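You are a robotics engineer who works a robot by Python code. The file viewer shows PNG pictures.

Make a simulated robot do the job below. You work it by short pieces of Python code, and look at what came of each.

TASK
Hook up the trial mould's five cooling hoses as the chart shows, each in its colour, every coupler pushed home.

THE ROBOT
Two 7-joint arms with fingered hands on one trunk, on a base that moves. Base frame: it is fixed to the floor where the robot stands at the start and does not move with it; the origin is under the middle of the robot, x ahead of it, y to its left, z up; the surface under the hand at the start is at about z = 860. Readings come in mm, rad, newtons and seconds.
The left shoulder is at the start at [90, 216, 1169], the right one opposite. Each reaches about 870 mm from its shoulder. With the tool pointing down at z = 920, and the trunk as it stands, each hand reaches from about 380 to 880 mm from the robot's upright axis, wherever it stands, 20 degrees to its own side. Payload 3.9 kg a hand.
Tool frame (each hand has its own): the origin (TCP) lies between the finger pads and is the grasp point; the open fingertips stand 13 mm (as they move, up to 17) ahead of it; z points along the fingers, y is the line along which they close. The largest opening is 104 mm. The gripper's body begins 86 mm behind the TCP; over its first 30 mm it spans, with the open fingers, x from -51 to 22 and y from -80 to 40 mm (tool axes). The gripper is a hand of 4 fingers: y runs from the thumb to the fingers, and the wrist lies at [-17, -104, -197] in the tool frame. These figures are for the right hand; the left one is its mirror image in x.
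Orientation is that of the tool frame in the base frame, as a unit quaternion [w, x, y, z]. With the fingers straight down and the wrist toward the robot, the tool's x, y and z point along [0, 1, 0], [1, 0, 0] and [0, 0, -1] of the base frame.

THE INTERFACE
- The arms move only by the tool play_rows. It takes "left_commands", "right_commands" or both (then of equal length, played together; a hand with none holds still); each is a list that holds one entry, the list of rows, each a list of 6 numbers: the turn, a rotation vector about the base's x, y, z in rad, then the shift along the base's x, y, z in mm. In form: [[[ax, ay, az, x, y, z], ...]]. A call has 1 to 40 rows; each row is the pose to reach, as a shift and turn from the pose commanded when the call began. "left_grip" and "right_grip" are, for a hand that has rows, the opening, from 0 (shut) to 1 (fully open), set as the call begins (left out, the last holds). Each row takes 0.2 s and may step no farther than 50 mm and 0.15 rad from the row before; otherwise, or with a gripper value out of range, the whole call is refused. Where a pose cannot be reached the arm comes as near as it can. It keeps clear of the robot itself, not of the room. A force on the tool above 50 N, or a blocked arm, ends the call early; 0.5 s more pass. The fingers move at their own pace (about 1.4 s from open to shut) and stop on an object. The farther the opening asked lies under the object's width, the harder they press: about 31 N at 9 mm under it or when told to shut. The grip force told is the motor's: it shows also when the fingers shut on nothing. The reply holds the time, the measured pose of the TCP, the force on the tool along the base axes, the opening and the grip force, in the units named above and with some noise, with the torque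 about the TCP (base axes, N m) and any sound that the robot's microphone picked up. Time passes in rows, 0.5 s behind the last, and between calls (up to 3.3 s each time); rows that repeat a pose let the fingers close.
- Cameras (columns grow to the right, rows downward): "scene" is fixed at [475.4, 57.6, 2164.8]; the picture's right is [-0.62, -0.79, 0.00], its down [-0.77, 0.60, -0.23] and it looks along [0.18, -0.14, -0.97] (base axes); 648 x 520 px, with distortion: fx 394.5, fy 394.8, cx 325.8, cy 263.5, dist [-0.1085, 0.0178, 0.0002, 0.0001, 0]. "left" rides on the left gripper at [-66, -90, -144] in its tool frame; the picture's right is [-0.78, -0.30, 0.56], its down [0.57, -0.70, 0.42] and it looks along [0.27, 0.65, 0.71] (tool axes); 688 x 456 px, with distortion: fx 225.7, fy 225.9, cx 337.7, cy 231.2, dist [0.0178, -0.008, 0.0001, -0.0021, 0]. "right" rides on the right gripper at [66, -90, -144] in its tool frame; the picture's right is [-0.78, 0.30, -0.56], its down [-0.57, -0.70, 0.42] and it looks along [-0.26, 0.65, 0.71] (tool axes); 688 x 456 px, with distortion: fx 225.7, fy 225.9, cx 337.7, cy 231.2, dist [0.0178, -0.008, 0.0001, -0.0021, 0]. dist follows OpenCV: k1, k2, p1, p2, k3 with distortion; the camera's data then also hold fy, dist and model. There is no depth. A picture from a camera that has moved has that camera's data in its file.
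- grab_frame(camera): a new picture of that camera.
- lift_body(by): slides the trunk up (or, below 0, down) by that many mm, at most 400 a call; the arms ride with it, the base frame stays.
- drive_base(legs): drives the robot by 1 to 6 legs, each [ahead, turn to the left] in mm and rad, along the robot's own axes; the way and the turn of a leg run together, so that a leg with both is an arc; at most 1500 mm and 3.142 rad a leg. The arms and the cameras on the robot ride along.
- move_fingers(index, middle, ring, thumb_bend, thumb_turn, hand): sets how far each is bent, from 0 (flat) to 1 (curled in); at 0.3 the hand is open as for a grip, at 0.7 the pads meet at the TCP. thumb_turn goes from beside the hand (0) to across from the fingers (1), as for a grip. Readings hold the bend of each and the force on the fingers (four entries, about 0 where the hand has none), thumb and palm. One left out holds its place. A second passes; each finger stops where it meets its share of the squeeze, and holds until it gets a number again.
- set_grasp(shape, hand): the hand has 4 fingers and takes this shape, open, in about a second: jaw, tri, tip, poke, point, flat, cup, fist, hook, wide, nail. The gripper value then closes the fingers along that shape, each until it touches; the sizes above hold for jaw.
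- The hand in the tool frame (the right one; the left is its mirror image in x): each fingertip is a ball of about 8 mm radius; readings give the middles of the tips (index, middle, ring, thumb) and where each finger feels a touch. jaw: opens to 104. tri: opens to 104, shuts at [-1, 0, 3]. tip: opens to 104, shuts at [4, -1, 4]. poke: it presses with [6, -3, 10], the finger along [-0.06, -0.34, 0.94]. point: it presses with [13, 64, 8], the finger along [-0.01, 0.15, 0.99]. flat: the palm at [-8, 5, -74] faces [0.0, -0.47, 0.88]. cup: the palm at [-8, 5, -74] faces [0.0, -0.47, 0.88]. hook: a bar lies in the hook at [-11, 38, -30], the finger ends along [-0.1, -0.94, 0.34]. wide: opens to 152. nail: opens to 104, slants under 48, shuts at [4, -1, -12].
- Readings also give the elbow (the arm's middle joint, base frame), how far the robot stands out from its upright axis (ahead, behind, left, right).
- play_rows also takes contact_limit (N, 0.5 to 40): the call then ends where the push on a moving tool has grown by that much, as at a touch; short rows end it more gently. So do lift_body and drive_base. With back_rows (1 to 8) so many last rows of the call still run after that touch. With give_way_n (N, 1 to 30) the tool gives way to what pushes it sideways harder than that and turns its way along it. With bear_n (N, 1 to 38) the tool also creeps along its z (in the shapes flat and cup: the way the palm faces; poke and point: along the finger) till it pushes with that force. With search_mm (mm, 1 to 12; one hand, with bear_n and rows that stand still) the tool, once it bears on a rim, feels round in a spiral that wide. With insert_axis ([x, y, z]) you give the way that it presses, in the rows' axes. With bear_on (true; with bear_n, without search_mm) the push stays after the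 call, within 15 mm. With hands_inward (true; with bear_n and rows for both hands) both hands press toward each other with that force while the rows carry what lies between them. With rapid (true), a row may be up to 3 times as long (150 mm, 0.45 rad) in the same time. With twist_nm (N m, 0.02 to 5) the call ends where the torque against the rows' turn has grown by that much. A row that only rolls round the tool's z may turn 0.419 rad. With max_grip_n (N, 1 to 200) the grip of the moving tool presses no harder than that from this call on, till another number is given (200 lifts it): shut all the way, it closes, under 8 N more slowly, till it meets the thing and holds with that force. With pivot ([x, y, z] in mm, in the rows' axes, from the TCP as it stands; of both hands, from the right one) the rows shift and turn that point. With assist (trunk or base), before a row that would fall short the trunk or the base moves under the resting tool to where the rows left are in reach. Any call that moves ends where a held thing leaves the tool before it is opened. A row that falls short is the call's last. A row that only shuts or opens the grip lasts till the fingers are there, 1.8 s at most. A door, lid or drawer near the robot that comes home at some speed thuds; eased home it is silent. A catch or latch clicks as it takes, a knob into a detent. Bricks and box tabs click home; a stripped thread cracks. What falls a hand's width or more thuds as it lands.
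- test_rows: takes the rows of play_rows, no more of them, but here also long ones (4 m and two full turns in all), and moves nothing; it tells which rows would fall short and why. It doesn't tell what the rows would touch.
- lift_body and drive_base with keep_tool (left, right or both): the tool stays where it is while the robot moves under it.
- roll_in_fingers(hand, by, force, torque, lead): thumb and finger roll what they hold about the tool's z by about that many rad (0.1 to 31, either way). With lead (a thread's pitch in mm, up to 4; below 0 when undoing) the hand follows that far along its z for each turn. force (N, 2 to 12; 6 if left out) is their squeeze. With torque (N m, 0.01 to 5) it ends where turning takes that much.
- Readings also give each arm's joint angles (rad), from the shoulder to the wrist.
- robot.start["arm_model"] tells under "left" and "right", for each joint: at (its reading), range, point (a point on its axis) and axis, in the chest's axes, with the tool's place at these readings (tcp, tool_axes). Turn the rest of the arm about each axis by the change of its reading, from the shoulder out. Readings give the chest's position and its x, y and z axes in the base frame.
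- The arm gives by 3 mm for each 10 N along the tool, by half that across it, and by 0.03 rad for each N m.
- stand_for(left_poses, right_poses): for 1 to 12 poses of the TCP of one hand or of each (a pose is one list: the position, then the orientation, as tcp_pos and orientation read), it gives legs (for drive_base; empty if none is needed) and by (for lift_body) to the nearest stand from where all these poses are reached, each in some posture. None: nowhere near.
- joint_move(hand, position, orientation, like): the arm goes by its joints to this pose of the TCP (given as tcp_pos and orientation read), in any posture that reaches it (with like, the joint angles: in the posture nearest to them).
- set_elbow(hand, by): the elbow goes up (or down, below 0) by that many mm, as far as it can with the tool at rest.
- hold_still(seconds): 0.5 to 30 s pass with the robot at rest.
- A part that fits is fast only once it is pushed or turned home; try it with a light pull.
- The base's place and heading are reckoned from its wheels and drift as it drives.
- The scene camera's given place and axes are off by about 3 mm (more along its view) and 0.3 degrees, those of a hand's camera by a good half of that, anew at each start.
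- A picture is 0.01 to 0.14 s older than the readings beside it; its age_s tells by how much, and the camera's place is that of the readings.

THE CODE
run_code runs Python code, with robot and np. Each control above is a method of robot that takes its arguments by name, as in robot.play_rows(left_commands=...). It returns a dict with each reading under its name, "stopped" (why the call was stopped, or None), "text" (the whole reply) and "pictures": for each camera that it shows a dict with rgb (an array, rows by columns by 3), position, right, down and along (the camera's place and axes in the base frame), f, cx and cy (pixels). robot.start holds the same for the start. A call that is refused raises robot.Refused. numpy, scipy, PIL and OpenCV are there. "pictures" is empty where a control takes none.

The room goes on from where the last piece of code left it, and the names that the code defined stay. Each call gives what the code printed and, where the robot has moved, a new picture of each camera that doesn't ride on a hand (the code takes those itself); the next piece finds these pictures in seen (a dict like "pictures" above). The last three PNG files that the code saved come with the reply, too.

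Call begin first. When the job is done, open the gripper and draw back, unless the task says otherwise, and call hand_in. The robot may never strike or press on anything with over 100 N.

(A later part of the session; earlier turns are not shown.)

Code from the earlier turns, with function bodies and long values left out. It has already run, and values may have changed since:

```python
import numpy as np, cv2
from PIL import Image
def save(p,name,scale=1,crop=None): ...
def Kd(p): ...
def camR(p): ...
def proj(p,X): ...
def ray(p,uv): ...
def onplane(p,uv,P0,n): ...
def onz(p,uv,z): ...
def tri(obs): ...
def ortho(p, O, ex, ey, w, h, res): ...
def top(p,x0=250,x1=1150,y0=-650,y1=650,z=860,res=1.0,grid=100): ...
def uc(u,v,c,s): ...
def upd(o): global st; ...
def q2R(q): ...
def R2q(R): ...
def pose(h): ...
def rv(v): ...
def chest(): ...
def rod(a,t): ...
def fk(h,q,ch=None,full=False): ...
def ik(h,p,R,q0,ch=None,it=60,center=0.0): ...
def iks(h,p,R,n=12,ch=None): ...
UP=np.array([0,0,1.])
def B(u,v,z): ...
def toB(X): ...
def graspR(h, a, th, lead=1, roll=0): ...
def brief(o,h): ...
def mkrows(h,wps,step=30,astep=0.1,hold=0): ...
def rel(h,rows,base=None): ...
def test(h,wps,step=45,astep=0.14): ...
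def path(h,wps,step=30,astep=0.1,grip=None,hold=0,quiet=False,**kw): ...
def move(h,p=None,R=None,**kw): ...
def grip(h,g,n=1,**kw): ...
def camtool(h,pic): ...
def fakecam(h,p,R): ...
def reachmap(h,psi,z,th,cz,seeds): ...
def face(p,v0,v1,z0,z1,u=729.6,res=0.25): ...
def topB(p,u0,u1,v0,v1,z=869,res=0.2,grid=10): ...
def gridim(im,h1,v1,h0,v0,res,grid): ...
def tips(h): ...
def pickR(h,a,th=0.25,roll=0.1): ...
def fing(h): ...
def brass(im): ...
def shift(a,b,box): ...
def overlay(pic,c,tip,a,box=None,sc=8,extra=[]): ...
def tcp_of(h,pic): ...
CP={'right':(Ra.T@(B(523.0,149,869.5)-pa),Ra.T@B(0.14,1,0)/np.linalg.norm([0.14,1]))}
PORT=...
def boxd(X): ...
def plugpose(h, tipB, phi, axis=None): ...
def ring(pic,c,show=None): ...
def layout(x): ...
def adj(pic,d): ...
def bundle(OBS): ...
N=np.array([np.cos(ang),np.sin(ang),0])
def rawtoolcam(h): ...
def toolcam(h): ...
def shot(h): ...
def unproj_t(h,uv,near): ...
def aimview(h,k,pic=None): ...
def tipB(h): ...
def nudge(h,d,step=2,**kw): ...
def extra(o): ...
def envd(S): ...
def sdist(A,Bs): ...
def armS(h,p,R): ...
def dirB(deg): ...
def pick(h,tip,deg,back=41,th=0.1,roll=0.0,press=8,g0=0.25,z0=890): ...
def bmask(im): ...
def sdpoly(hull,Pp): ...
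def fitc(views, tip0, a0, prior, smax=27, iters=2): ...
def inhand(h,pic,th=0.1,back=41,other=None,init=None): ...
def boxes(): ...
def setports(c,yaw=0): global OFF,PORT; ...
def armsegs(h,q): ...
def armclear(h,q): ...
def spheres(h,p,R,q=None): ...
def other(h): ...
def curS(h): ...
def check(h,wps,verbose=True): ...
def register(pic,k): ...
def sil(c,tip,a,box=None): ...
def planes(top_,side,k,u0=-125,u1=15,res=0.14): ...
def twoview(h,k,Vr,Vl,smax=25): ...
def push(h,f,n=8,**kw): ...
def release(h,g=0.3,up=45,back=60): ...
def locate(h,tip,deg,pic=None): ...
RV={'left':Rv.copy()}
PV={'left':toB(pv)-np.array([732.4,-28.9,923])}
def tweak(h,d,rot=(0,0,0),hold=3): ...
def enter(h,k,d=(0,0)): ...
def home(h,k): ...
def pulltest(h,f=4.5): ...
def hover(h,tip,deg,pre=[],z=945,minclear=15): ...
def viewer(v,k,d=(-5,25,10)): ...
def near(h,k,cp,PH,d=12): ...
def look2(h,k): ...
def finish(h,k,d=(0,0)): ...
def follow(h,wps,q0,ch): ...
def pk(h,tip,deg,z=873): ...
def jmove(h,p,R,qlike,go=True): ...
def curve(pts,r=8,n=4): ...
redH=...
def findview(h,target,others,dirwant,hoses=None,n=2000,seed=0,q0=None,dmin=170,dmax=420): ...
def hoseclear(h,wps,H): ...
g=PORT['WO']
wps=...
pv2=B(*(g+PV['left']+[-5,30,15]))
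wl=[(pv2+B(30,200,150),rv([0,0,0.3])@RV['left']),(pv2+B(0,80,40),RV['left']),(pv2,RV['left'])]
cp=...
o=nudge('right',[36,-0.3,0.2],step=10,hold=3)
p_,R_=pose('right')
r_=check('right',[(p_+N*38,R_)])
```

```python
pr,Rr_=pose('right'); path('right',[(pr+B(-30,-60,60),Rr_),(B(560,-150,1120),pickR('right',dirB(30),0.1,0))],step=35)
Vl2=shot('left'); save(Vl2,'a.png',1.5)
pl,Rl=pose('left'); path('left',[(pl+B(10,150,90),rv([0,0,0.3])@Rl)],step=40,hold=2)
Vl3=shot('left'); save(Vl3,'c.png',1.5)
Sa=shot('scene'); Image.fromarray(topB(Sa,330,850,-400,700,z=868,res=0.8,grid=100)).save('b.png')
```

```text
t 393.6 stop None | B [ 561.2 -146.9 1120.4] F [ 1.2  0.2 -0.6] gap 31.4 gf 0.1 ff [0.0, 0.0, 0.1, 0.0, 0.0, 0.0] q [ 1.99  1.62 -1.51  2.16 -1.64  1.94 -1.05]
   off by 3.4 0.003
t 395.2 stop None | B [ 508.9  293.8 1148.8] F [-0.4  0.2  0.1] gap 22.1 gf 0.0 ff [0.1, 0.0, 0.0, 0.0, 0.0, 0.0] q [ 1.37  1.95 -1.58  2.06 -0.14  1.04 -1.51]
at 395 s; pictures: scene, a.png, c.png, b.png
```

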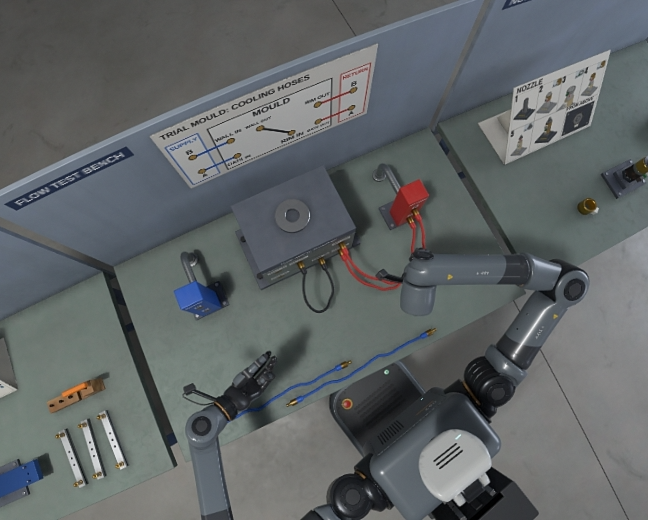

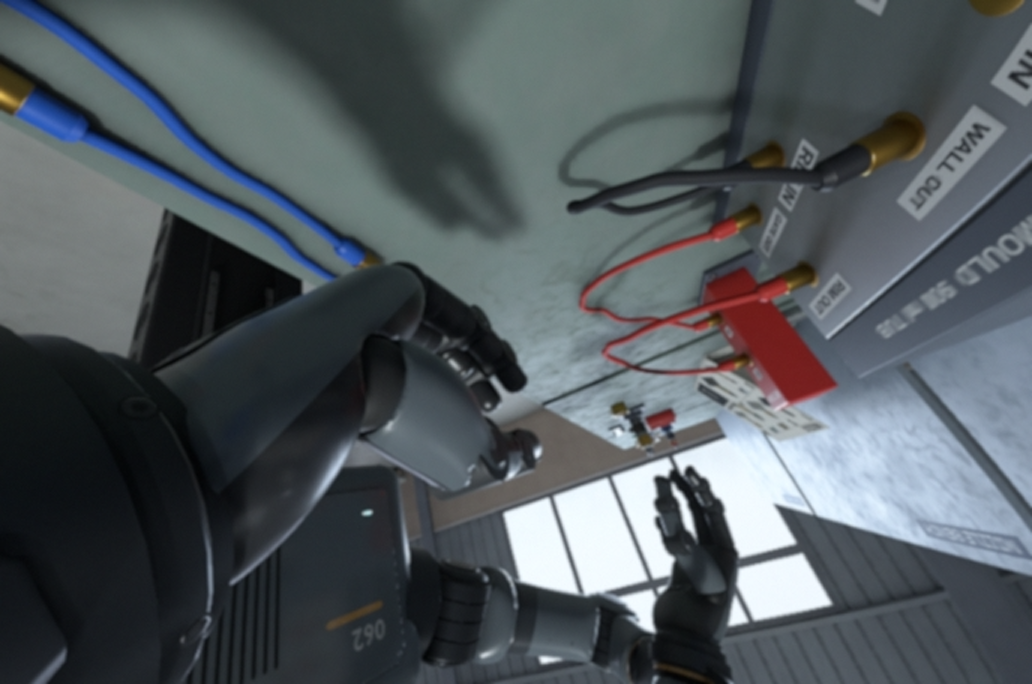

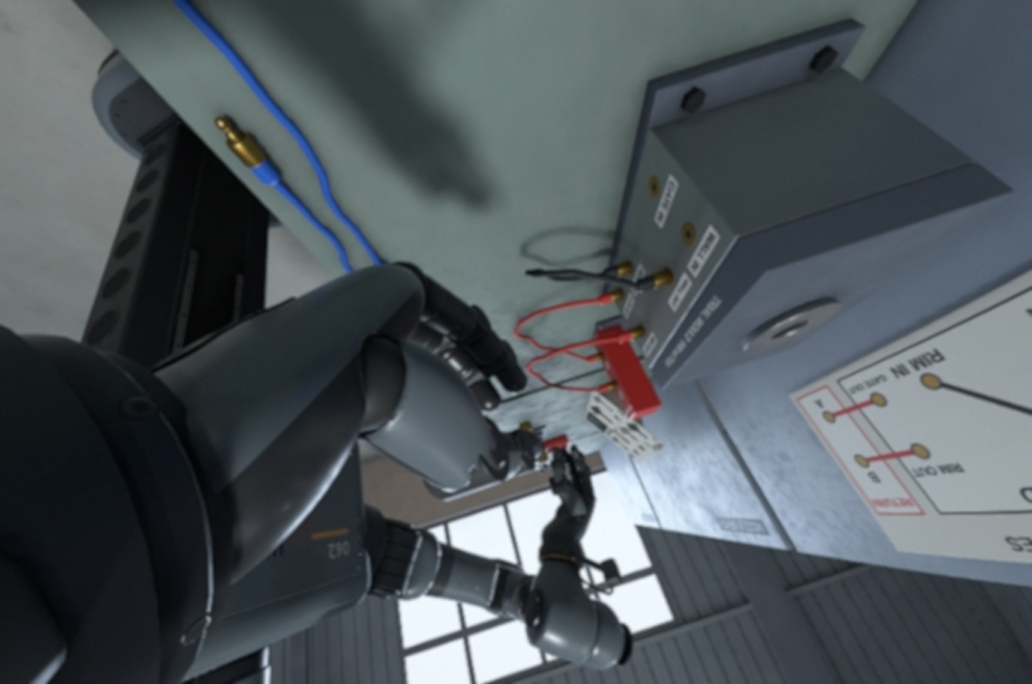

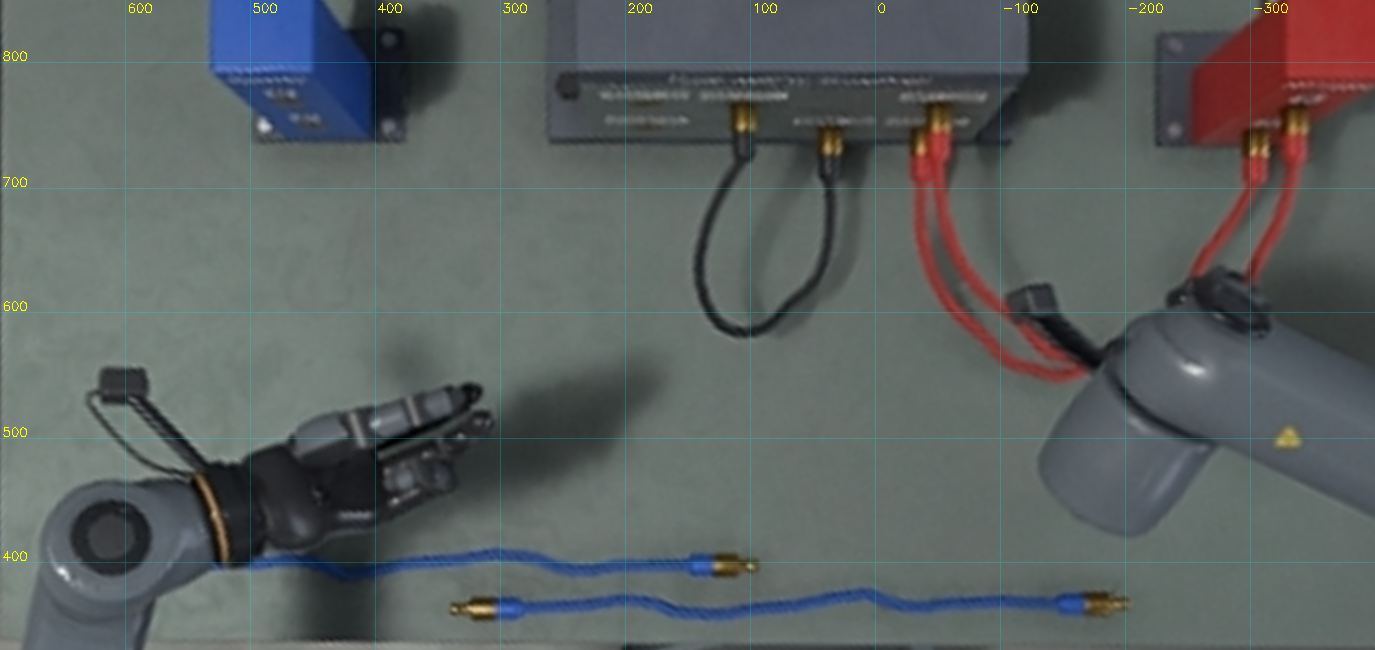

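```python
cp_,cR_=chest(); print(cp_)
CP['left']=(np.array([-41,-1.0,5.3]),np.array([-0.997,0,0.074]))
tg=[('b1R',pk('left',(398,94),-90),[1.4,1.1,-1.6,2.1,-2.3,1.0,-1.5]),('GI',plugpose('left',PORT['GI']+[20,0,0],0),[1.5,0.8,-1.4,1.2,-1.6,1.5,-0.8]),
    ('b1L',pk('left',(420,580),100),[1.1,1.5,-1.5,1.5,-1.4,1.8,0.2]),('SA',plugpose('left',PORT['SA']+[20,0,0],0.35),[1.3,1.1,-1.4,1.2,-1.8,1.5,-1]),
    ('b2L',pk('left',(363,340),90),[1.3,1.1,-1.6,1.5,-1.1,1.7,0.6]),('SB',plugpose('left',PORT['SB']+[20,0,0],0.35),[1.3,1.1,-1.4,1.2,-1.8,1.5,-1])]
del CP['left']
for fx in (0,-60):
  for dz in (0,80,160):
    out=[]
    for nm,w,q0 in tg:
        q,e,m=ik('left',*w,q0,(cp_+[fx,0,dz],cR_),center=0.3); out.append((nm,round(e),round(float(m),2)))
    print(fx,dz,out)
```

```text
[  90.3   -0.1 1154.6]
0 0 [('b1R', 15, 0.02), ('GI', 0, 0.62), ('b1L', 0, 0.19), ('SA', 0, 0.6), ('b2L', 0, 0.34), ('SB', 0, 0.5)]
0 80 [('b1R', 0, 0.05), ('GI', 0, 0.72), ('b1L', 0, 0.31), ('SA', 0, 0.71), ('b2L', 0, 0.45), ('SB', 0, 0.61)]
0 160 [('b1R', 0, 0.02), ('GI', 0, 0.76), ('b1L', 0, 0.42), ('SA', 0, 0.66), ('b2L', 0, 0.54), ('SB', 0, 0.72)]
-60 0 [('b1R', 0, 0.11), ('GI', 0, 0.5), ('b1L', 0, 0.15), ('SA', 0, 0.3), ('b2L', 0, 0.31), ('SB', 0, 0.31)]
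-60 80 [('b1R', 0, 0.21), ('GI', 0, 0.38), ('b1L', 0, 0.26), ('SA', 2, 0.02), ('b2L', 0, 0.41), ('SB', 0, 0.3)]
-60 160 [('b1R', 0, 0.02), ('GI', 7, 0.02), ('b1L', 0, 0.34), ('SA', 37, 0.14), ('b2L', 0, 0.49), ('SB', 3, 0.02)]
at 395 s; pictures: none, as the robot has not moved
```

```python
o=upd(robot.drive_base(legs=[[-65,0]])); brief(o,'left'); print(o['robot x, y, heading'])
o=upd(robot.lift_body(by=55)); brief(o,'left')
pr,Rr_=pose('right'); path('right',[(B(520,-260,1150),pickR('right',dirB(60),0.1,0))],step=35)
tp,dg=hover('left',(398,94),-90,[(B(450,200,1060),pickR('left',dirB(-80),0.2,0))])
```

```text
t 396.8 stop None | B [ 445.8  280.9 1148.2] F [ 1.  -0.4  0.1] gap 22.1 gf 0.1 ff [0.1, 0.0, 0.0, 0.1, 0.0, 0.1] q [ 1.37  1.95 -1.58  2.06 -0.14  1.04 -1.51]
[19.1, -5.8, -0.002]
t 398.1 stop None | B [ 444.5  279.8 1203.4] F [-0.6  0.1  0.6] gap 22.1 gf 0.1 ff [0.0, 0.0, 0.0, 0.0, 0.0, 0.0] q [ 1.35  1.95 -1.56  2.06 -0.14  1.04 -1.5 ]
t 399.8 stop None | B [ 518.4 -260.2 1150.3] F [ 0.9  0.1 -0.3] gap 31.4 gf 0.0 ff [0.0, 0.0, 0.0, 0.0, 0.1, 0.0] q [ 1.87  2.17 -1.54  2.24 -1.72  1.43 -1.92]
err 0.0 margin 0.1 armclear 170.0 camclear 314.0 other arm 296.0 q [ 1.484  1.265 -1.556  2.411 -2.279  1.05  -1.601]
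every row is in reach
left fingertips at the last pose, as now bent (base frame): [[434.0, 36.0, 870.0], [438.0, 55.0, 868.0], [418.0, 84.0, 924.0], [399.0, 52.0, 871.0]]
t 405.5 stop None | B [397.5 148.2 944. ] F [-0.1  0.1 -0.1] gap 26.3 gf 0.1 ff [0.0, 0.0, 0.0, 0.0, 0.1, 0.0] q [ 1.47  1.26 -1.55  2.41 -2.29  1.04 -1.6 ]
found [396.662  90.65  868.799] -89.6 score 20.0 [0.093]
at 405 s; pictures: scene, a.png
```

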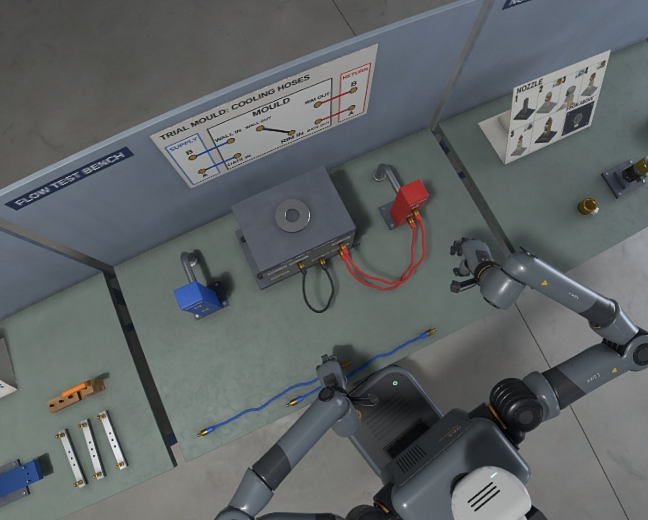

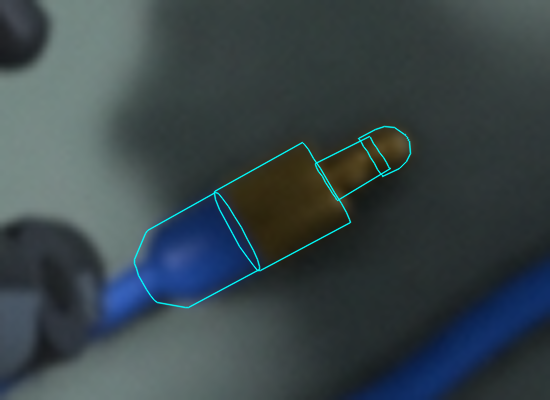

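```python
Va=pick('left',tp,dg,back=39.5)
o=nudge('left',[5,3,45],step=6,hold=3); fing('left')
Vb=shot('left'); CP['left'],im=inhand('left',Vb); Image.fromarray(im).save('a.png')
g=PORT['GI']; PH=0.0
blackH=curve([(730,111,996),(692,111,996),(660,130,975),(620,135,950),(585,125,925),(572,95,912),(600,50,912),(650,38,918),(730,41,922)],8)
wps=[plugpose('left',[490,150,925],0.45,dirB(-50)),plugpose('left',[590,205,922],0.15,dirB(-10)),plugpose('left',g-[50,0,0],PH)]; w3=plugpose('left',g+[20,0,0],PH)
r_=check('left',wps+[w3]); o=test('left',wps+[w3]); print(hoseclear('left',wps+[w3],blackH))
```

```text
t 410.4 stop stopped in row 12 (left hand): the force on the tool changed by as much as was asked; the commanded pose now lies on the row's line, as far along as the tool got | B [396.7 129.8 873.4] F [0.1 0.4 1. ] gap 26.3 gf 0.0 ff [0.0, 1.1, 0.0, 0.0, 0.1, 0.0] q [ 1.35  1.06 -1.63  2.32 -2.53  1.1  -1.46]
tips [[-8.8, 19.5, 4.0], [11.5, 20.2, 4.2], [29.7, -6.7, -54.5], [-0.1, -22.3, 2.3]] touch [None, [16.7, 18.7, 12.4], None, None]
[[416.273 120.764 870.159]
 [416.812 140.96  868.045]
 [389.99  164.408 924.889]
 [374.412 129.272 871.22 ]]
t 412.1 stop None | B [397.5 129.9 872.4] F [0.4 0.4 6.6] gap 26.6 gf 0.0 ff [0.0, 9.1, 0.1, 0.0, 0.0, 0.0] q [ 1.34  1.06 -1.63  2.32 -2.54  1.1  -1.46]
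tips [[-8.8, 19.5, 4.0], [11.5, 20.2, 4.2], [29.7, -6.7, -54.5], [-0.1, -22.3, 2.3]] touch [None, [15.9, 16.9, 11.6], None, None]
[[417.09  120.951 869.326]
 [417.64  141.151 867.267]
 [390.258 164.446 923.908]
 [375.217 129.437 870.003]]
t 414.2 stop None | B [397. 130. 872.] F [0.9 0.2 7. ] gap 14.1 gf 29.6 ff [15.0, 14.7, 0.1, 0.0, 27.3, 0.0] q [ 1.34  1.06 -1.63  2.32 -2.54  1.1  -1.46]
tips [[-8.3, 13.7, 2.8], [11.1, 12.4, 1.4], [29.8, -5.1, -63.0], [0.0, -14.0, 1.8]] touch [[-8.3, 9.1, 2.9], [11.8, 7.8, 3.2], None, [-1.0, -9.2, 3.2]]
[[410.735 121.592 870.001]
 [409.286 141.026 869.548]
 [391.603 165.635 931.879]
 [382.972 129.736 870.21 ]]
t 416.5 stop None | B [401.4 133.7 913.9] F [ 0.2 -0.1 -0.6] gap 14.0 gf 20.7 ff [10.8, 7.5, 0.1, 0.0, 18.3, 0.0] q [ 1.42  1.14 -1.58  2.36 -2.39  1.09 -1.52]
tips [[-7.9, 13.5, 3.9], [10.6, 12.4, 2.2], [30.5, -4.1, -64.9], [0.1, -15.1, 1.7]] touch [[-7.2, 8.8, 4.5], [11.0, 7.4, 1.8], None, [-0.4, -8.4, 3.2]]
tip [-38.898   1.331   5.177] axis [-0.996  0.062  0.065] dil [-0.369] back 39.8
err 0.0 margin 0.21 armclear 3.0 camclear 1.0 other arm 290.0 q [ 1.437  0.306 -1.28   0.408 -1.713  1.377 -1.414]
every row is in reach
left fingertips at the last pose, as now bent (base frame): [[748.0, 35.0, 913.0], [729.0, 38.0, 913.0], [710.0, 66.0, 977.0], [734.0, 14.0, 929.0]]
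2.879818594769212
at 417 s; pictures: scene, a.png
```

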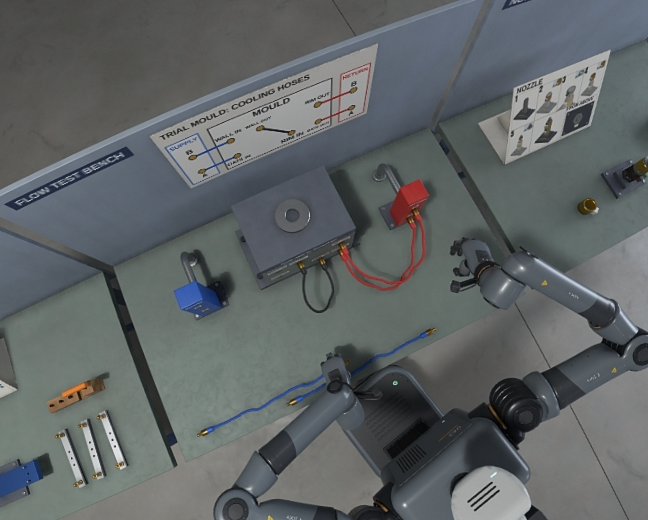

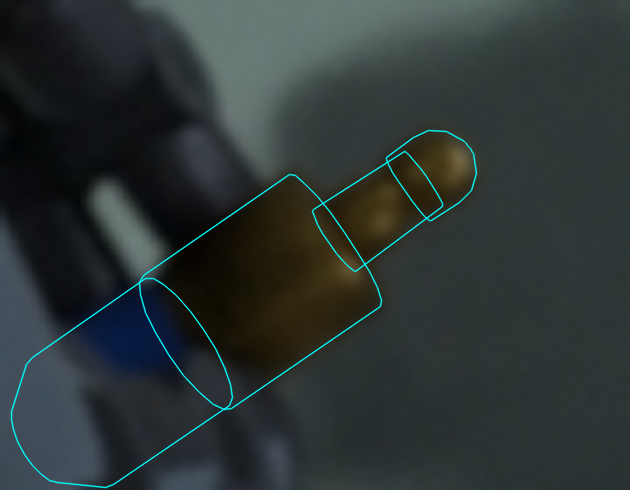

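```python
w1=plugpose('left',[490,190,925],0.35,dirB(-35))
o=path('left',[w1],step=18,astep=0.09,hold=1); fing('left')
o=upd(robot.drive_base(legs=[[65,0]])); brief(o,'left'); print(o['robot x, y, heading'])
Vl=shot('left'); save(Vl,'a.png',1.3)
for k in ('GI','WI','SA','SB'): print(k,PORT[k],ring(Vl,PORT[k]))
PH=-0.03
wps=[plugpose('left',[610,205,922],0.05,dirB(-5)),plugpose('left',g-[50,0,0],PH)]; w3=plugpose('left',g+[20,0,0],PH)
r_=check('left',wps+[w3]); o=test('left',wps+[w3]); print(hoseclear('left',wps,blackH),hoseclear('left',wps+[w3],blackH))
```

```text
t 419.1 stop None | B [459.6 215.1 926.3] F [ 0.4 -0.5  0.3] gap 14.0 gf 21.4 ff [10.7, 7.4, 0.0, 0.0, 18.3, 0.0] q [ 1.39  1.11 -1.46  2.03 -2.04  1.43 -1.13]
tips [[-7.9, 13.5, 3.9], [10.6, 12.4, 2.2], [30.5, -4.1, -64.9], [0.1, -15.1, 1.7]] touch [[-7.8, 8.8, 4.0], [11.2, 6.4, 2.4], None, [-1.2, -9.1, 3.3]]
t 420.7 stop None | B [523.5 228.5 927.2] F [-0.7 -0.8  0.1] gap 14.0 gf 21.5 ff [10.8, 7.4, 0.0, 0.0, 18.3, 0.1] q [ 1.39  1.11 -1.46  2.03 -2.03  1.43 -1.13]
[86.4, 0.1, -0.003]
GI [734.  181.1 921.5] (array([734.  , 181.1 , 920.75]), array([487.656,  60.514]), 0.4174107015132904)
WI [734.  181.1 996.5] None
SA [734.  436.1 921.5] (array([734.  , 435.35, 920.75]), array([279.432,  78.452]), 0.4936636984348297)
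SB [734.  436.1 996.5] (array([734. , 435.6, 995.5]), array([236.149,  18.733]), 0.6488136053085327)
err 0.0 margin 0.55 armclear 3.0 camclear 1.0 other arm 317.0 q [ 1.366  0.6   -1.32   0.996 -1.693  1.382 -1.125]
every row is in reach
left fingertips at the last pose, as now bent (base frame): [[748.0, 34.0, 913.0], [729.0, 38.0, 913.0], [711.0, 67.0, 976.0], [733.0, 14.0, 929.0]]
4.370452945764129 4.370452945764129
at 421 s; pictures: scene, a.png
```

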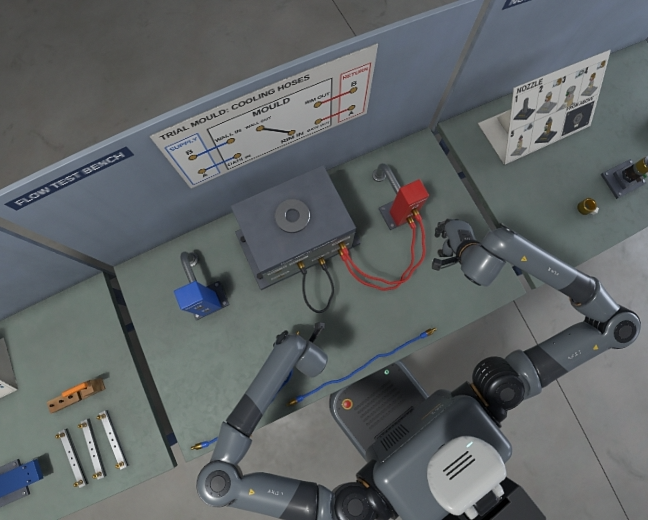

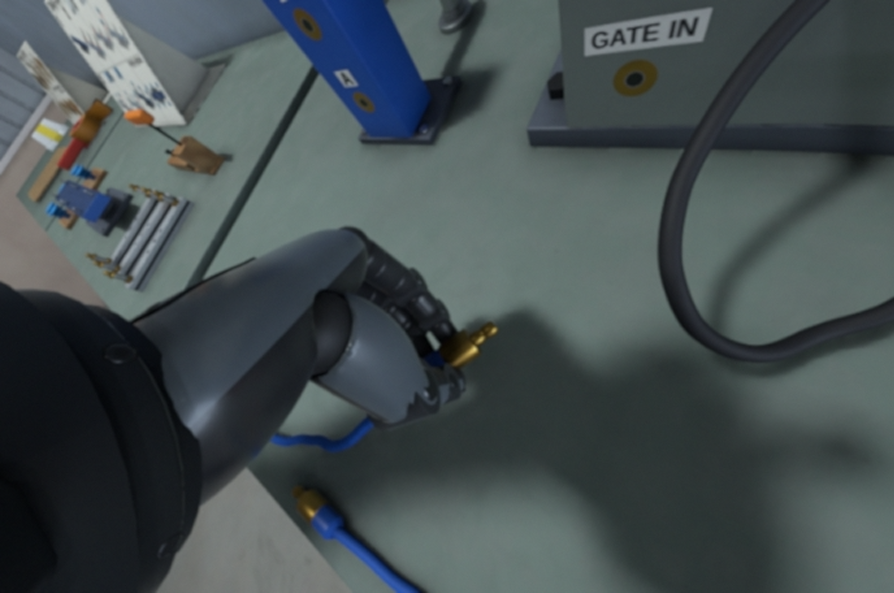

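```python
o=path('left',wps,step=15,astep=0.08,hold=1); fing('left')
Sl=[armS('left',*w3),armS('left',*wps[-1]),armS('left',*plugpose('left',g-[75,-20,-30],PH)),curve([(620,181,915),(560,210,880),(500,280,865)],15)]
HH=np.vstack([redH,blackH])
res=findview('right',B(*g)-N*20,Sl,UP,HH,q0=np.array([1.0,1.0,-1.2,1.7,-0.8,0.8,-1.2]))
Image.fromarray(topB(shot('scene'),300,850,-400,750,z=868,res=1,grid=100)).save('b.png')
```

```text
t 425.3 stop None | B [646.1 182.5 921. ] F [-0.9  0.6 -0.6] gap 14.0 gf 20.9 ff [10.7, 7.6, 0.0, 0.1, 18.2, 0.1] q [ 1.31  0.8  -1.32  1.4  -1.72  1.38 -0.93]
tips [[-7.9, 13.5, 3.9], [10.6, 12.4, 2.2], [30.5, -4.1, -64.9], [0.1, -15.1, 1.7]] touch [[-7.8, 9.1, 4.4], [11.3, 6.7, 2.2], None, [-0.6, -9.4, 2.5]]
1.19 tcp [538. 143. 985.] cam [541. -31. 936.] z [ 0.56  0.83 -0.01] y [-0.82  0.55 -0.16] q [ 0.4  1.  -1.   2.  -0.5  0.4 -0.4]
1.18 tcp [ 546.  138. 1026.] cam [548. -31. 959.] z [0.61 0.71 0.35] y [-0.58  0.7  -0.42] q [ 0.1  0.8 -0.8  2.1 -0.6  0.3 -0.9]
1.12 tcp [543. 168. 960.] cam [540. -13. 945.] z [ 0.61  0.79 -0.06] y [-0.73  0.54 -0.41] q [ 0.6  1.  -1.2  2.  -0.8  0.2 -0.2]
1.12 tcp [ 536.  131. 1015.] cam [545. -47. 978.] z [ 0.52  0.85 -0.08] y [-0.84  0.5  -0.18] q [ 0.4  1.1 -0.9  2.1 -0.6  0.5 -0.2]
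1.11 tcp [ 568.  110. 1063.] cam [ 591.  -66. 1029.] z [ 0.35  0.9  -0.25] y [-0.92  0.38  0.07] q [ 0.7  1.2 -1.   1.9 -0.3  0.8  0.1]
at 425 s; pictures: scene, b.png
```

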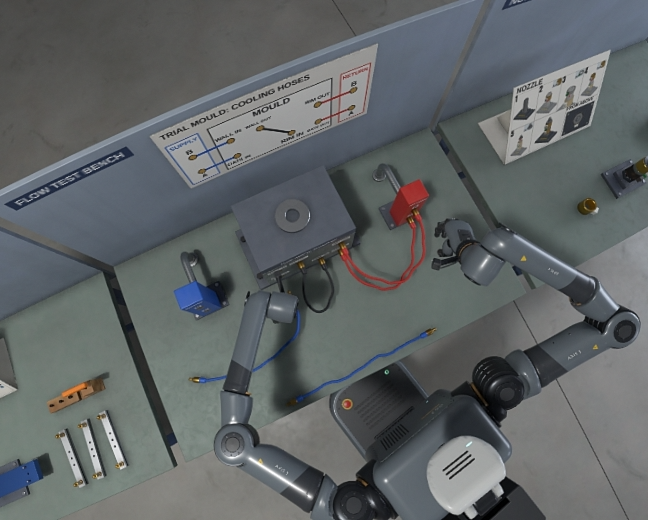

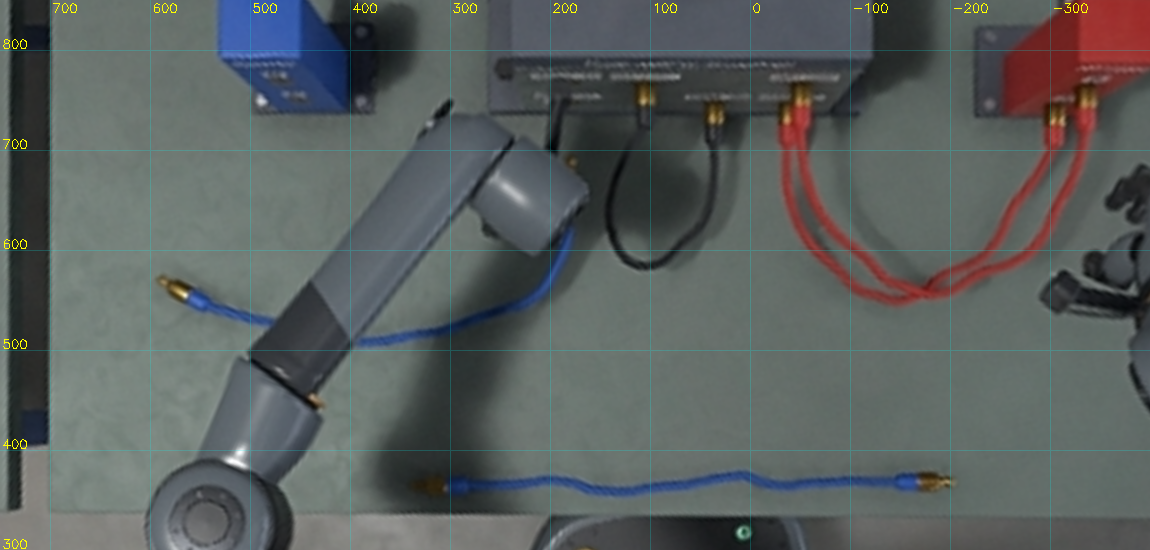

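```python
def goview(v,pv,Rv2,pre,H):
    s=1 if v=='left' else -1
    wl=pre+[(pv+B(-25,70*s,80),Rv2),(pv+B(-10,10*s,30),Rv2),(pv,Rv2)]
    r_=check(v,wl); hc=hoseclear(v,wl,H); print('hoses',round(hc)); o=test(v,wl)
    if r_[:,2:].min()>22 and hc>15 and 'every row' in o['text']:
        path(v,wl,step=30,grip=0.2,hold=3); return True
    print('NOT MOVED'); return False
_,pv,Rv2,qv=res[3]
if goview('right',pv,Rv2,[(B(530,-100,1150),None)],HH):
    Vr=shot('right');Vl=shot('left'); save(Vr,'a.png',1)
    cp=twoview('left','GI',Vl,Vr); print(cp)
```

```text
err 0.0 margin 0.02 armclear 121.0 camclear 129.0 other arm 57.0 q [ 0.96   1.329 -1.533  2.276  0.479  0.329 -1.107]
hoses 27
every row is in reach
right fingertips at the last pose, as now bent (base frame): [[539.0, 31.0, 1002.0], [536.0, 36.0, 1021.0], [517.0, -23.0, 1050.0], [572.0, 0.0, 1019.0]]
t 435.1 stop None | B [ 536.6  133.3 1014.5] F [ 0.1 -0.  -0.4] gap 19.7 gf 0.1 ff [0.0, 0.0, 0.0, 0.0, 0.0, 0.1] q [ 1.01  1.33 -1.58  2.29  0.56  0.33 -1.18]
reg GI [ 0.05  -0.505  0.022] 0.11
reg GI [-0.071  0.665  2.273] 0.4
tip-port [-49.781  -2.797  -0.313] was [-48.552  -0.973  -2.007] axis [ 1.    -0.001 -0.012] was [-0.986 -0.164  0.023] [ 0.184 -0.237]
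(array([-37.867,  -1.201,   4.697]), array([-0.994,  0.073,  0.078]))
at 435 s; pictures: scene, a.png, b.png, c.png
```

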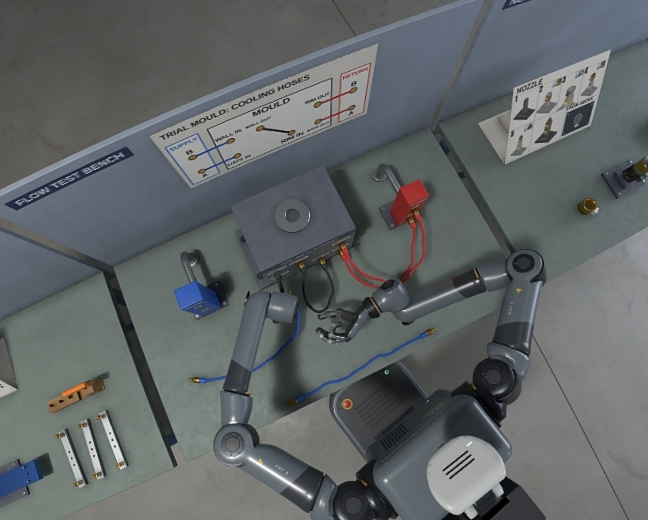

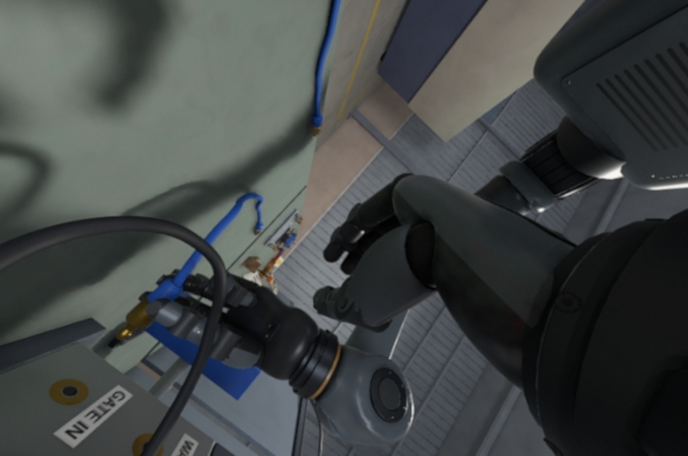

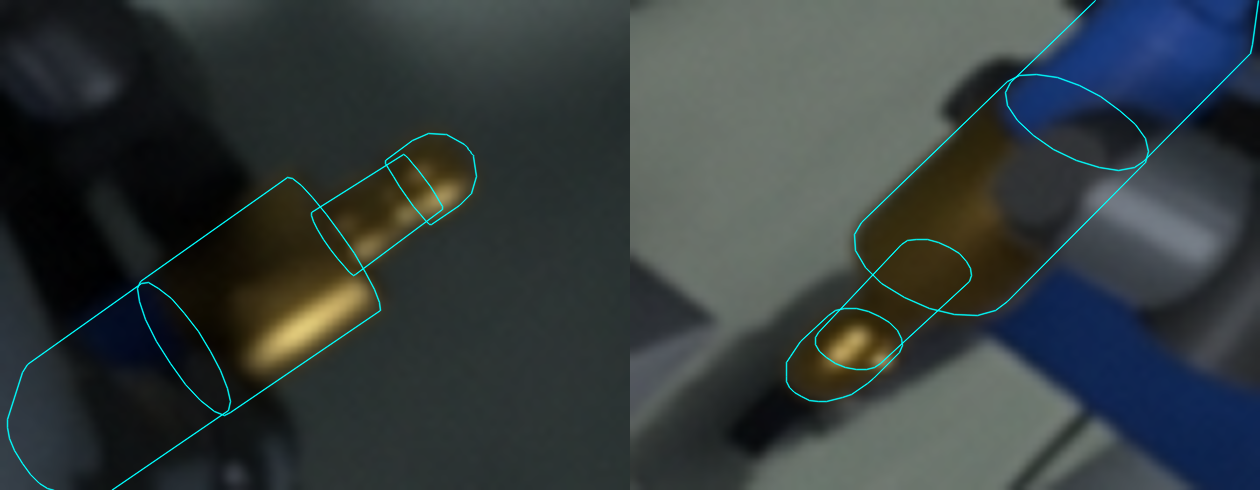

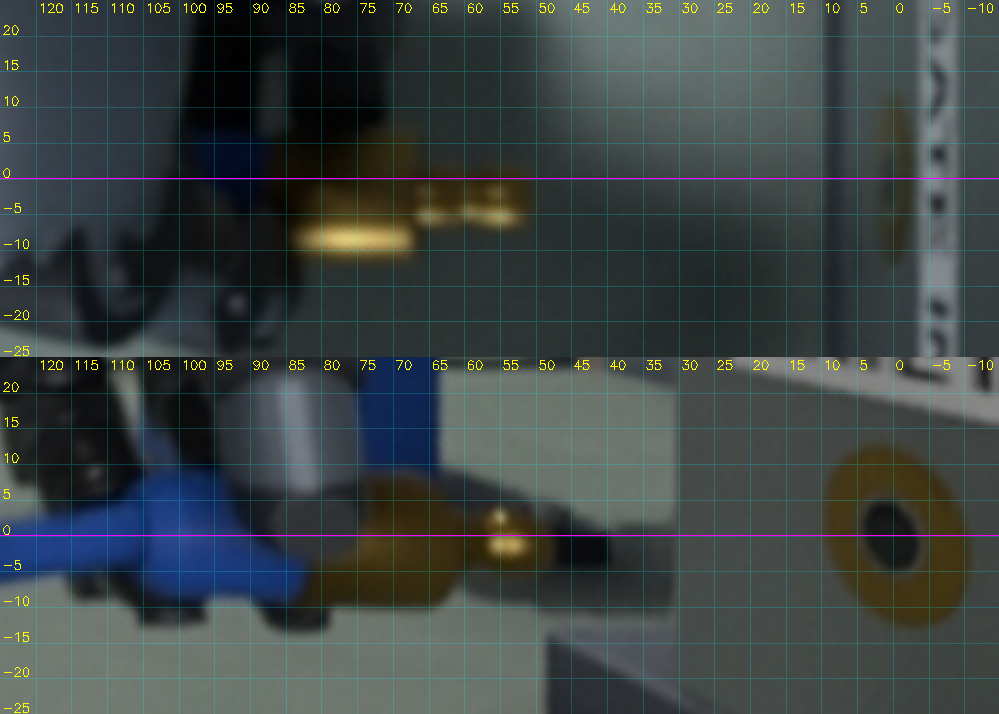

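```python
CP['left']=cp
o=nudge('left',[6,2.8,0.4],step=4,hold=1)
o=nudge('left',[32,0,0],step=3,hold=2,contact_limit=3); print(toB(o['left_torque']))
look2('left','GI')
```

```text
t 435.8 stop None | B [651.4 185.5 921. ] F [-0.9  0.1 -1.2] gap 12.3 gf 20.8 ff [9.8, 7.0, 0.0, 0.1, 17.2, 0.0] q [ 1.31  0.79 -1.32  1.37 -1.72  1.38 -0.95]
   tip [689.324 181.078 921.308]
t 438.6 stop None | B [683.3 184.5 924.8] F [-0.1 -0.3 -0.5] gap 12.3 gf 20.9 ff [9.8, 7.0, 0.0, 0.1, 17.1, 0.1] q [ 1.34  0.71 -1.32  1.2  -1.71  1.38 -1.03]
   tip [721.26  180.19  925.087]
[-0.002  0.01   0.03 ]
reg GI [-0.22   0.735  2.07 ] 0.38
at 439 s; pictures: scene, c.png
```

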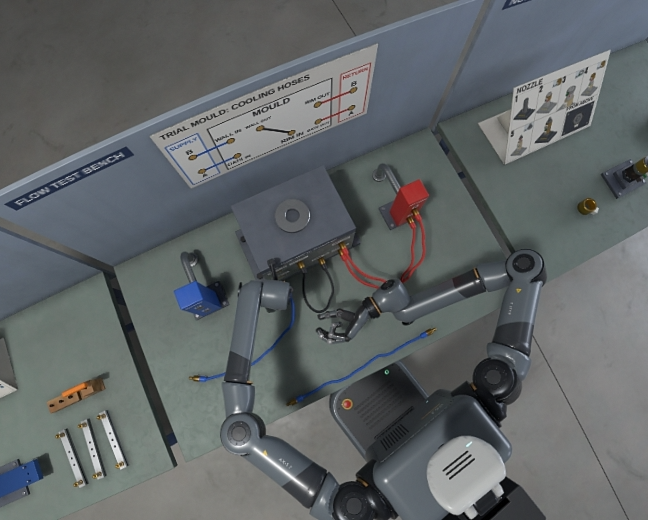

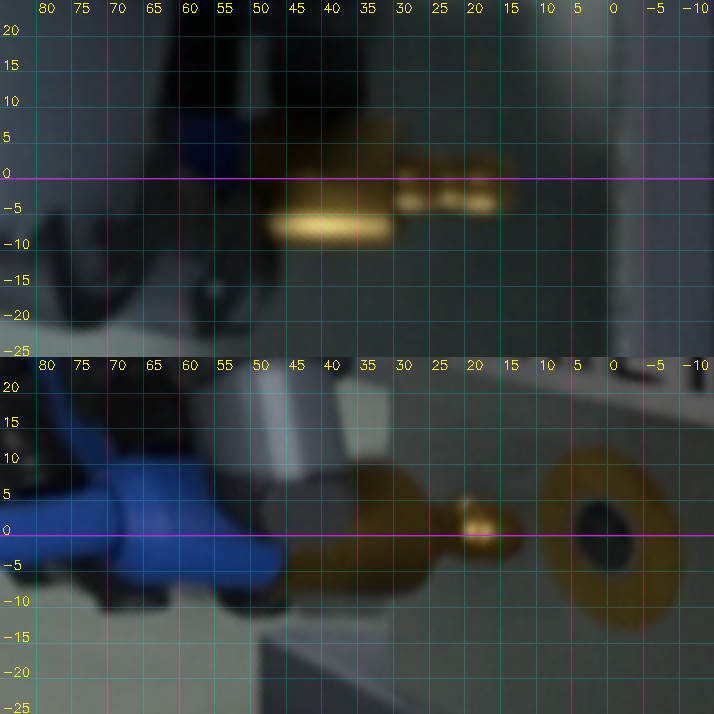

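```python
ok=finish('left','GI',(1.0,-1.2))
if ok:
    release('left'); del CP['left']
    Vl=shot('left'); Vr=shot('right'); Image.fromarray(planes(Vl,Vr,'GI',u0=-85)).save('c.png')
```

```text
t 439.3 stop None | B [684.8 186.8 921.8] F [-0.4  0.1 -0.6] gap 12.4 gf 21.0 ff [9.9, 7.0, 0.0, 0.0, 17.3, 0.1] q [ 1.33  0.7  -1.32  1.18 -1.71  1.38 -1.04]
   tip [722.706 182.377 922.108]
t 443.4 stop stopped in row 18 (left hand): the force on the tool changed by as much as was asked; the commanded pose now lies on the row's line, as far along as the tool got | B [702.5 187.  923.2] F [-1.7 -0.9 -0.5] gap 11.6 gf 29.7 ff [13.6, 11.8, 0.0, 0.0, 26.9, 0.1] q [ 1.35  0.65 -1.31  1.08 -1.71  1.38 -1.09]
   tip [740.452 182.641 923.508]
depth 6.5 tq [ 0.026 -0.025 -0.05 ]
t 445.3 stop None | B [708.4 187.  922.9] F [-8.5 -0.7  0.2] gap 11.4 gf 29.8 ff [13.9, 11.6, 0.0, 0.1, 28.5, 0.1] q [ 1.35  0.61 -1.31  1.02 -1.7   1.38 -1.12]
   tip [746.291 182.785 923.015] ft [-12.954  -0.658   0.9  ] tq [-0.016  0.027 -0.07 ]
tips [[-8.3, 13.1, 3.5], [10.6, 12.4, 2.2], [30.5, -4.1, -64.9], [0.7, -14.7, 1.4]] touch [[-7.9, 7.6, 4.1], [11.3, 7.4, 3.1], None, [1.0, -10.0, 2.4]]
depth 12.3
t 447.4 stop None | B [715.7 184.3 922.6] F [-16.4  -0.8   1. ] gap 10.8 gf 29.8 ff [15.8, 11.8, 0.0, 0.0, 29.2, 0.0] q [ 1.36  0.58 -1.31  0.96 -1.7   1.38 -1.14]
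   >> heard: snap
   tip [753.654 180.294 922.653] ft [-17.263  -1.08    1.9  ] tq [0.032 0.089 0.14 ]
tips [[-8.3, 13.1, 3.5], [10.6, 12.4, 2.2], [30.5, -4.1, -64.9], [3.6, -14.3, 2.4]] touch [[-8.7, 9.0, 4.2], [11.2, 7.8, 4.4], None, [3.5, -9.8, 2.2]]
   ## heard: snap
depth 19.7
t 448.4 stop None | B [715.6 186.8 922.5] F [-6.2 -2.3  1.1] gap 10.8 gf 29.9 ff [13.6, 11.6, 0.0, 0.0, 28.0, 0.1] q [ 1.36  0.6  -1.31  0.99 -1.7   1.38 -1.13]
   tip [753.521 182.58  922.595]
t 449.3 stop None | B [715.2 186.8 922.5] F [-0.4 -2.2  1.5] gap 10.8 gf 30.2 ff [12.6, 11.4, 0.0, 0.0, 27.7, 0.0] q [ 1.36  0.61 -1.31  1.   -1.7   1.38 -1.12]
   tip [753.121 182.709 922.717]
t 450.2 stop None | B [713.1 185.3 922.9] F [ 4.9 -2.6  1.4] gap 10.8 gf 30.2 ff [12.3, 11.4, 0.0, 0.1, 27.3, 0.0] q [ 1.36  0.61 -1.31  1.02 -1.7   1.38 -1.12]
   tip [751.068 181.091 923.181]
OK
t 450.7 stop None | B [713.4 185.5 922.8] F [ 2.2 -2.4  1.6] gap 10.8 gf 29.4 ff [12.3, 11.7, 0.1, 0.1, 27.6, 0.0] q [ 1.36  0.61 -1.31  1.01 -1.7   1.38 -1.12]
   tip [751.34  181.252 923.081]
t 453.4 stop None | B [713.4 185.5 922.7] F [-0.2 -0.4  0.4] gap 28.7 gf 0.1 ff [0.8, 0.0, 0.0, 0.0, 0.0, 0.1] q [ 1.36  0.61 -1.31  1.   -1.7   1.38 -1.12]
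t 457.2 stop None | B [650.  210.9 959.9] F [-0.4  0.6  0.4] gap 30.2 gf 0.0 ff [0.0, 0.1, 0.1, 0.0, 0.0, 0.0] q [ 1.34  0.88 -1.29  1.4  -1.68  1.43 -1.  ]
at 457 s; pictures: scene, c.png
```

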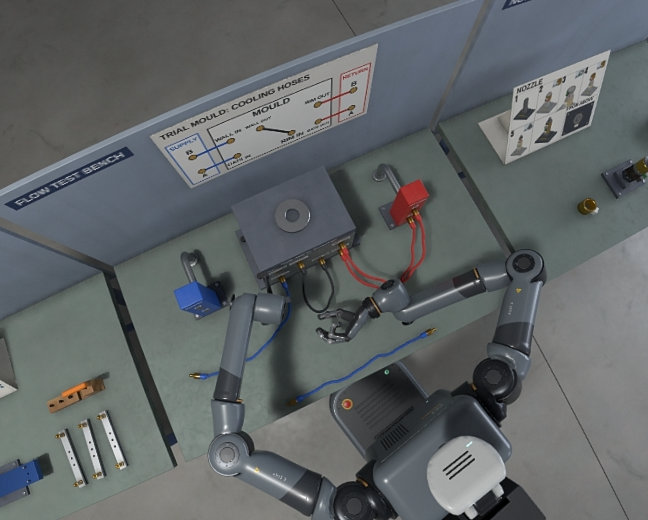

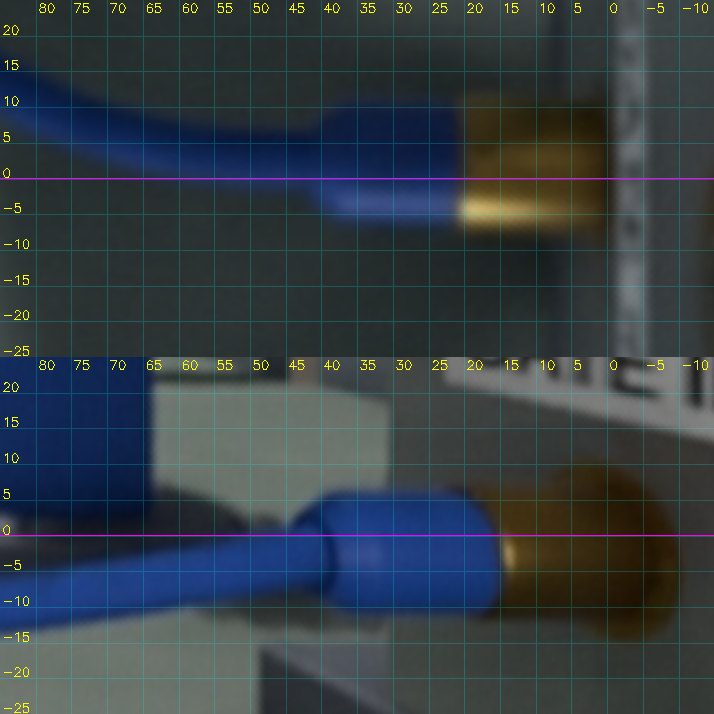

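```python
pr,Rr_=pose('right'); path('right',[(pr+B(-15,-20,60),Rr_)],step=30)
pl,Rl=pose('left'); path('left',[(pl+B(-50,30,80),Rl)],step=30)
Sa=shot('scene'); Image.fromarray(topB(Sa,300,850,100,750,z=868,res=0.8,grid=50)).save('b.png')
Vl=shot('left'); save(Vl,'a.png',1.3)
tp,dg=locate('scene',(582,592),65,pic=Sa)
a=dirB(dg); w=[(B(540,420,1020),pickR('left',dirB(30),0.1,0)),(B(tp[0],tp[1],945)-a*54,pickR('left',a,0.1,0)),pk('left',tp,dg)]
r_=check('left',w); o=test('left',w)
```

```text
t 458.2 stop None | B [ 521.2  112.6 1076.7] F [-0.2 -0.6 -0.6] gap 19.7 gf 0.0 ff [0.1, 0.0, 0.1, 0.0, 0.0, 0.0] q [ 1.12  1.52 -1.58  2.44  0.52  0.34 -1.02]
t 459.6 stop None | B [ 600.6  242.3 1040.8] F [-0.5 -0.4 -0.4] gap 30.2 gf 0.1 ff [0.1, 0.1, 0.0, 0.0, 0.0, 0.0] q [ 1.39  1.11 -1.2   1.64 -1.58  1.55 -0.97]
found [582.963 585.38  868.8  ] 60.2 score 14.7 [-0.126]
err 0.0 margin 0.06 armclear 46.0 camclear 70.0 other arm 113.0 q [ 1.222  0.972 -1.476  0.893 -1.821  1.751 -0.53 ]
every row is in reach
left fingertips at the last pose, as now bent (base frame): [[655.0, 441.0, 868.0], [642.0, 426.0, 866.0], [648.0, 387.0, 922.0], [684.0, 402.0, 868.0]]
at 460 s; pictures: scene, b.png, a.png
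```

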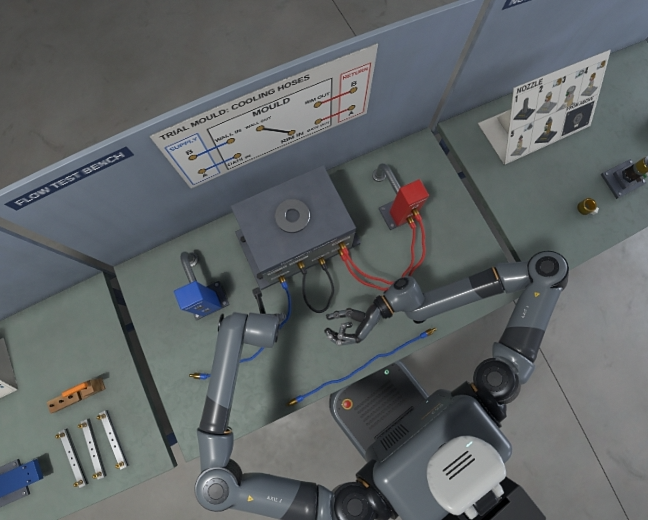

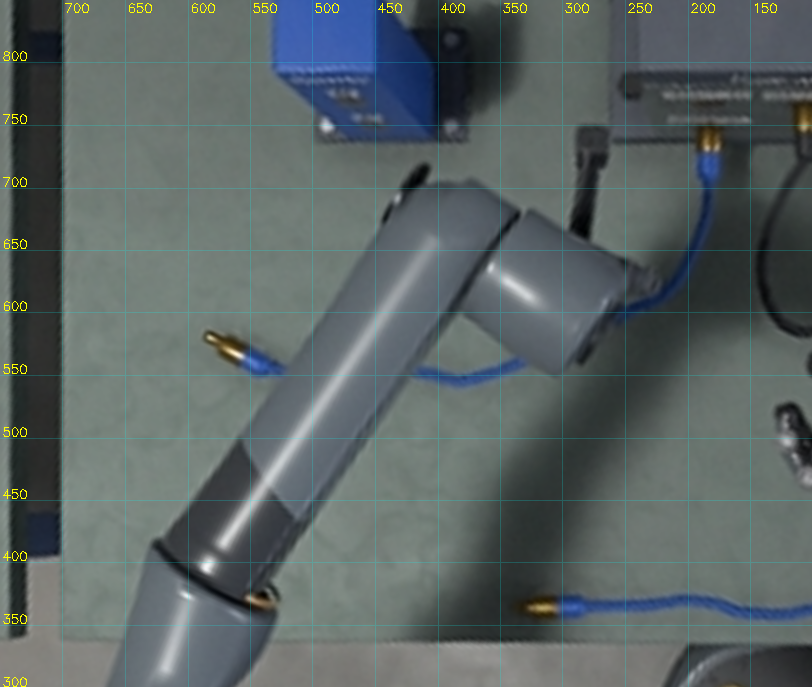

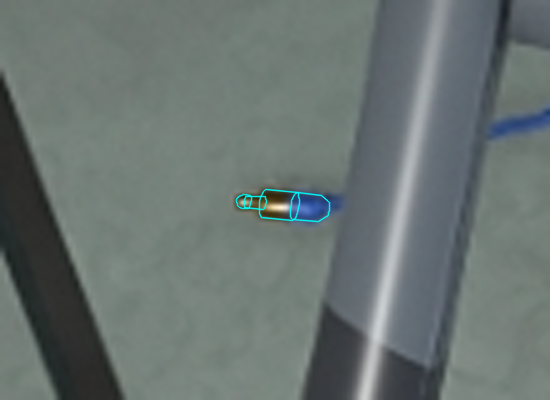

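```python
tp,dg=hover('left',tp,dg,[w[0]])
```

```text
err 0.0 margin 0.06 armclear 70.0 camclear 70.0 other arm 113.0 q [ 1.315  1.095 -1.453  1.069 -1.793  1.878 -0.497]
every row is in reach
left fingertips at the last pose, as now bent (base frame): [[655.0, 441.0, 868.0], [642.0, 426.0, 866.0], [648.0, 387.0, 922.0], [684.0, 402.0, 868.0]]
t 462.8 stop None | B [555.9 540.5 945.2] F [ 0.2  0.5 -0.2] gap 24.4 gf 0.0 ff [0.0, 0.0, 0.0, 0.0, 0.0, 0.1] q [ 1.42  1.1  -1.65  1.07 -1.67  1.81 -0.49]
found [579.67  580.119 868.798] 60.1 score 20.0 [0.301]
at 463 s; pictures: scene, a.png
```

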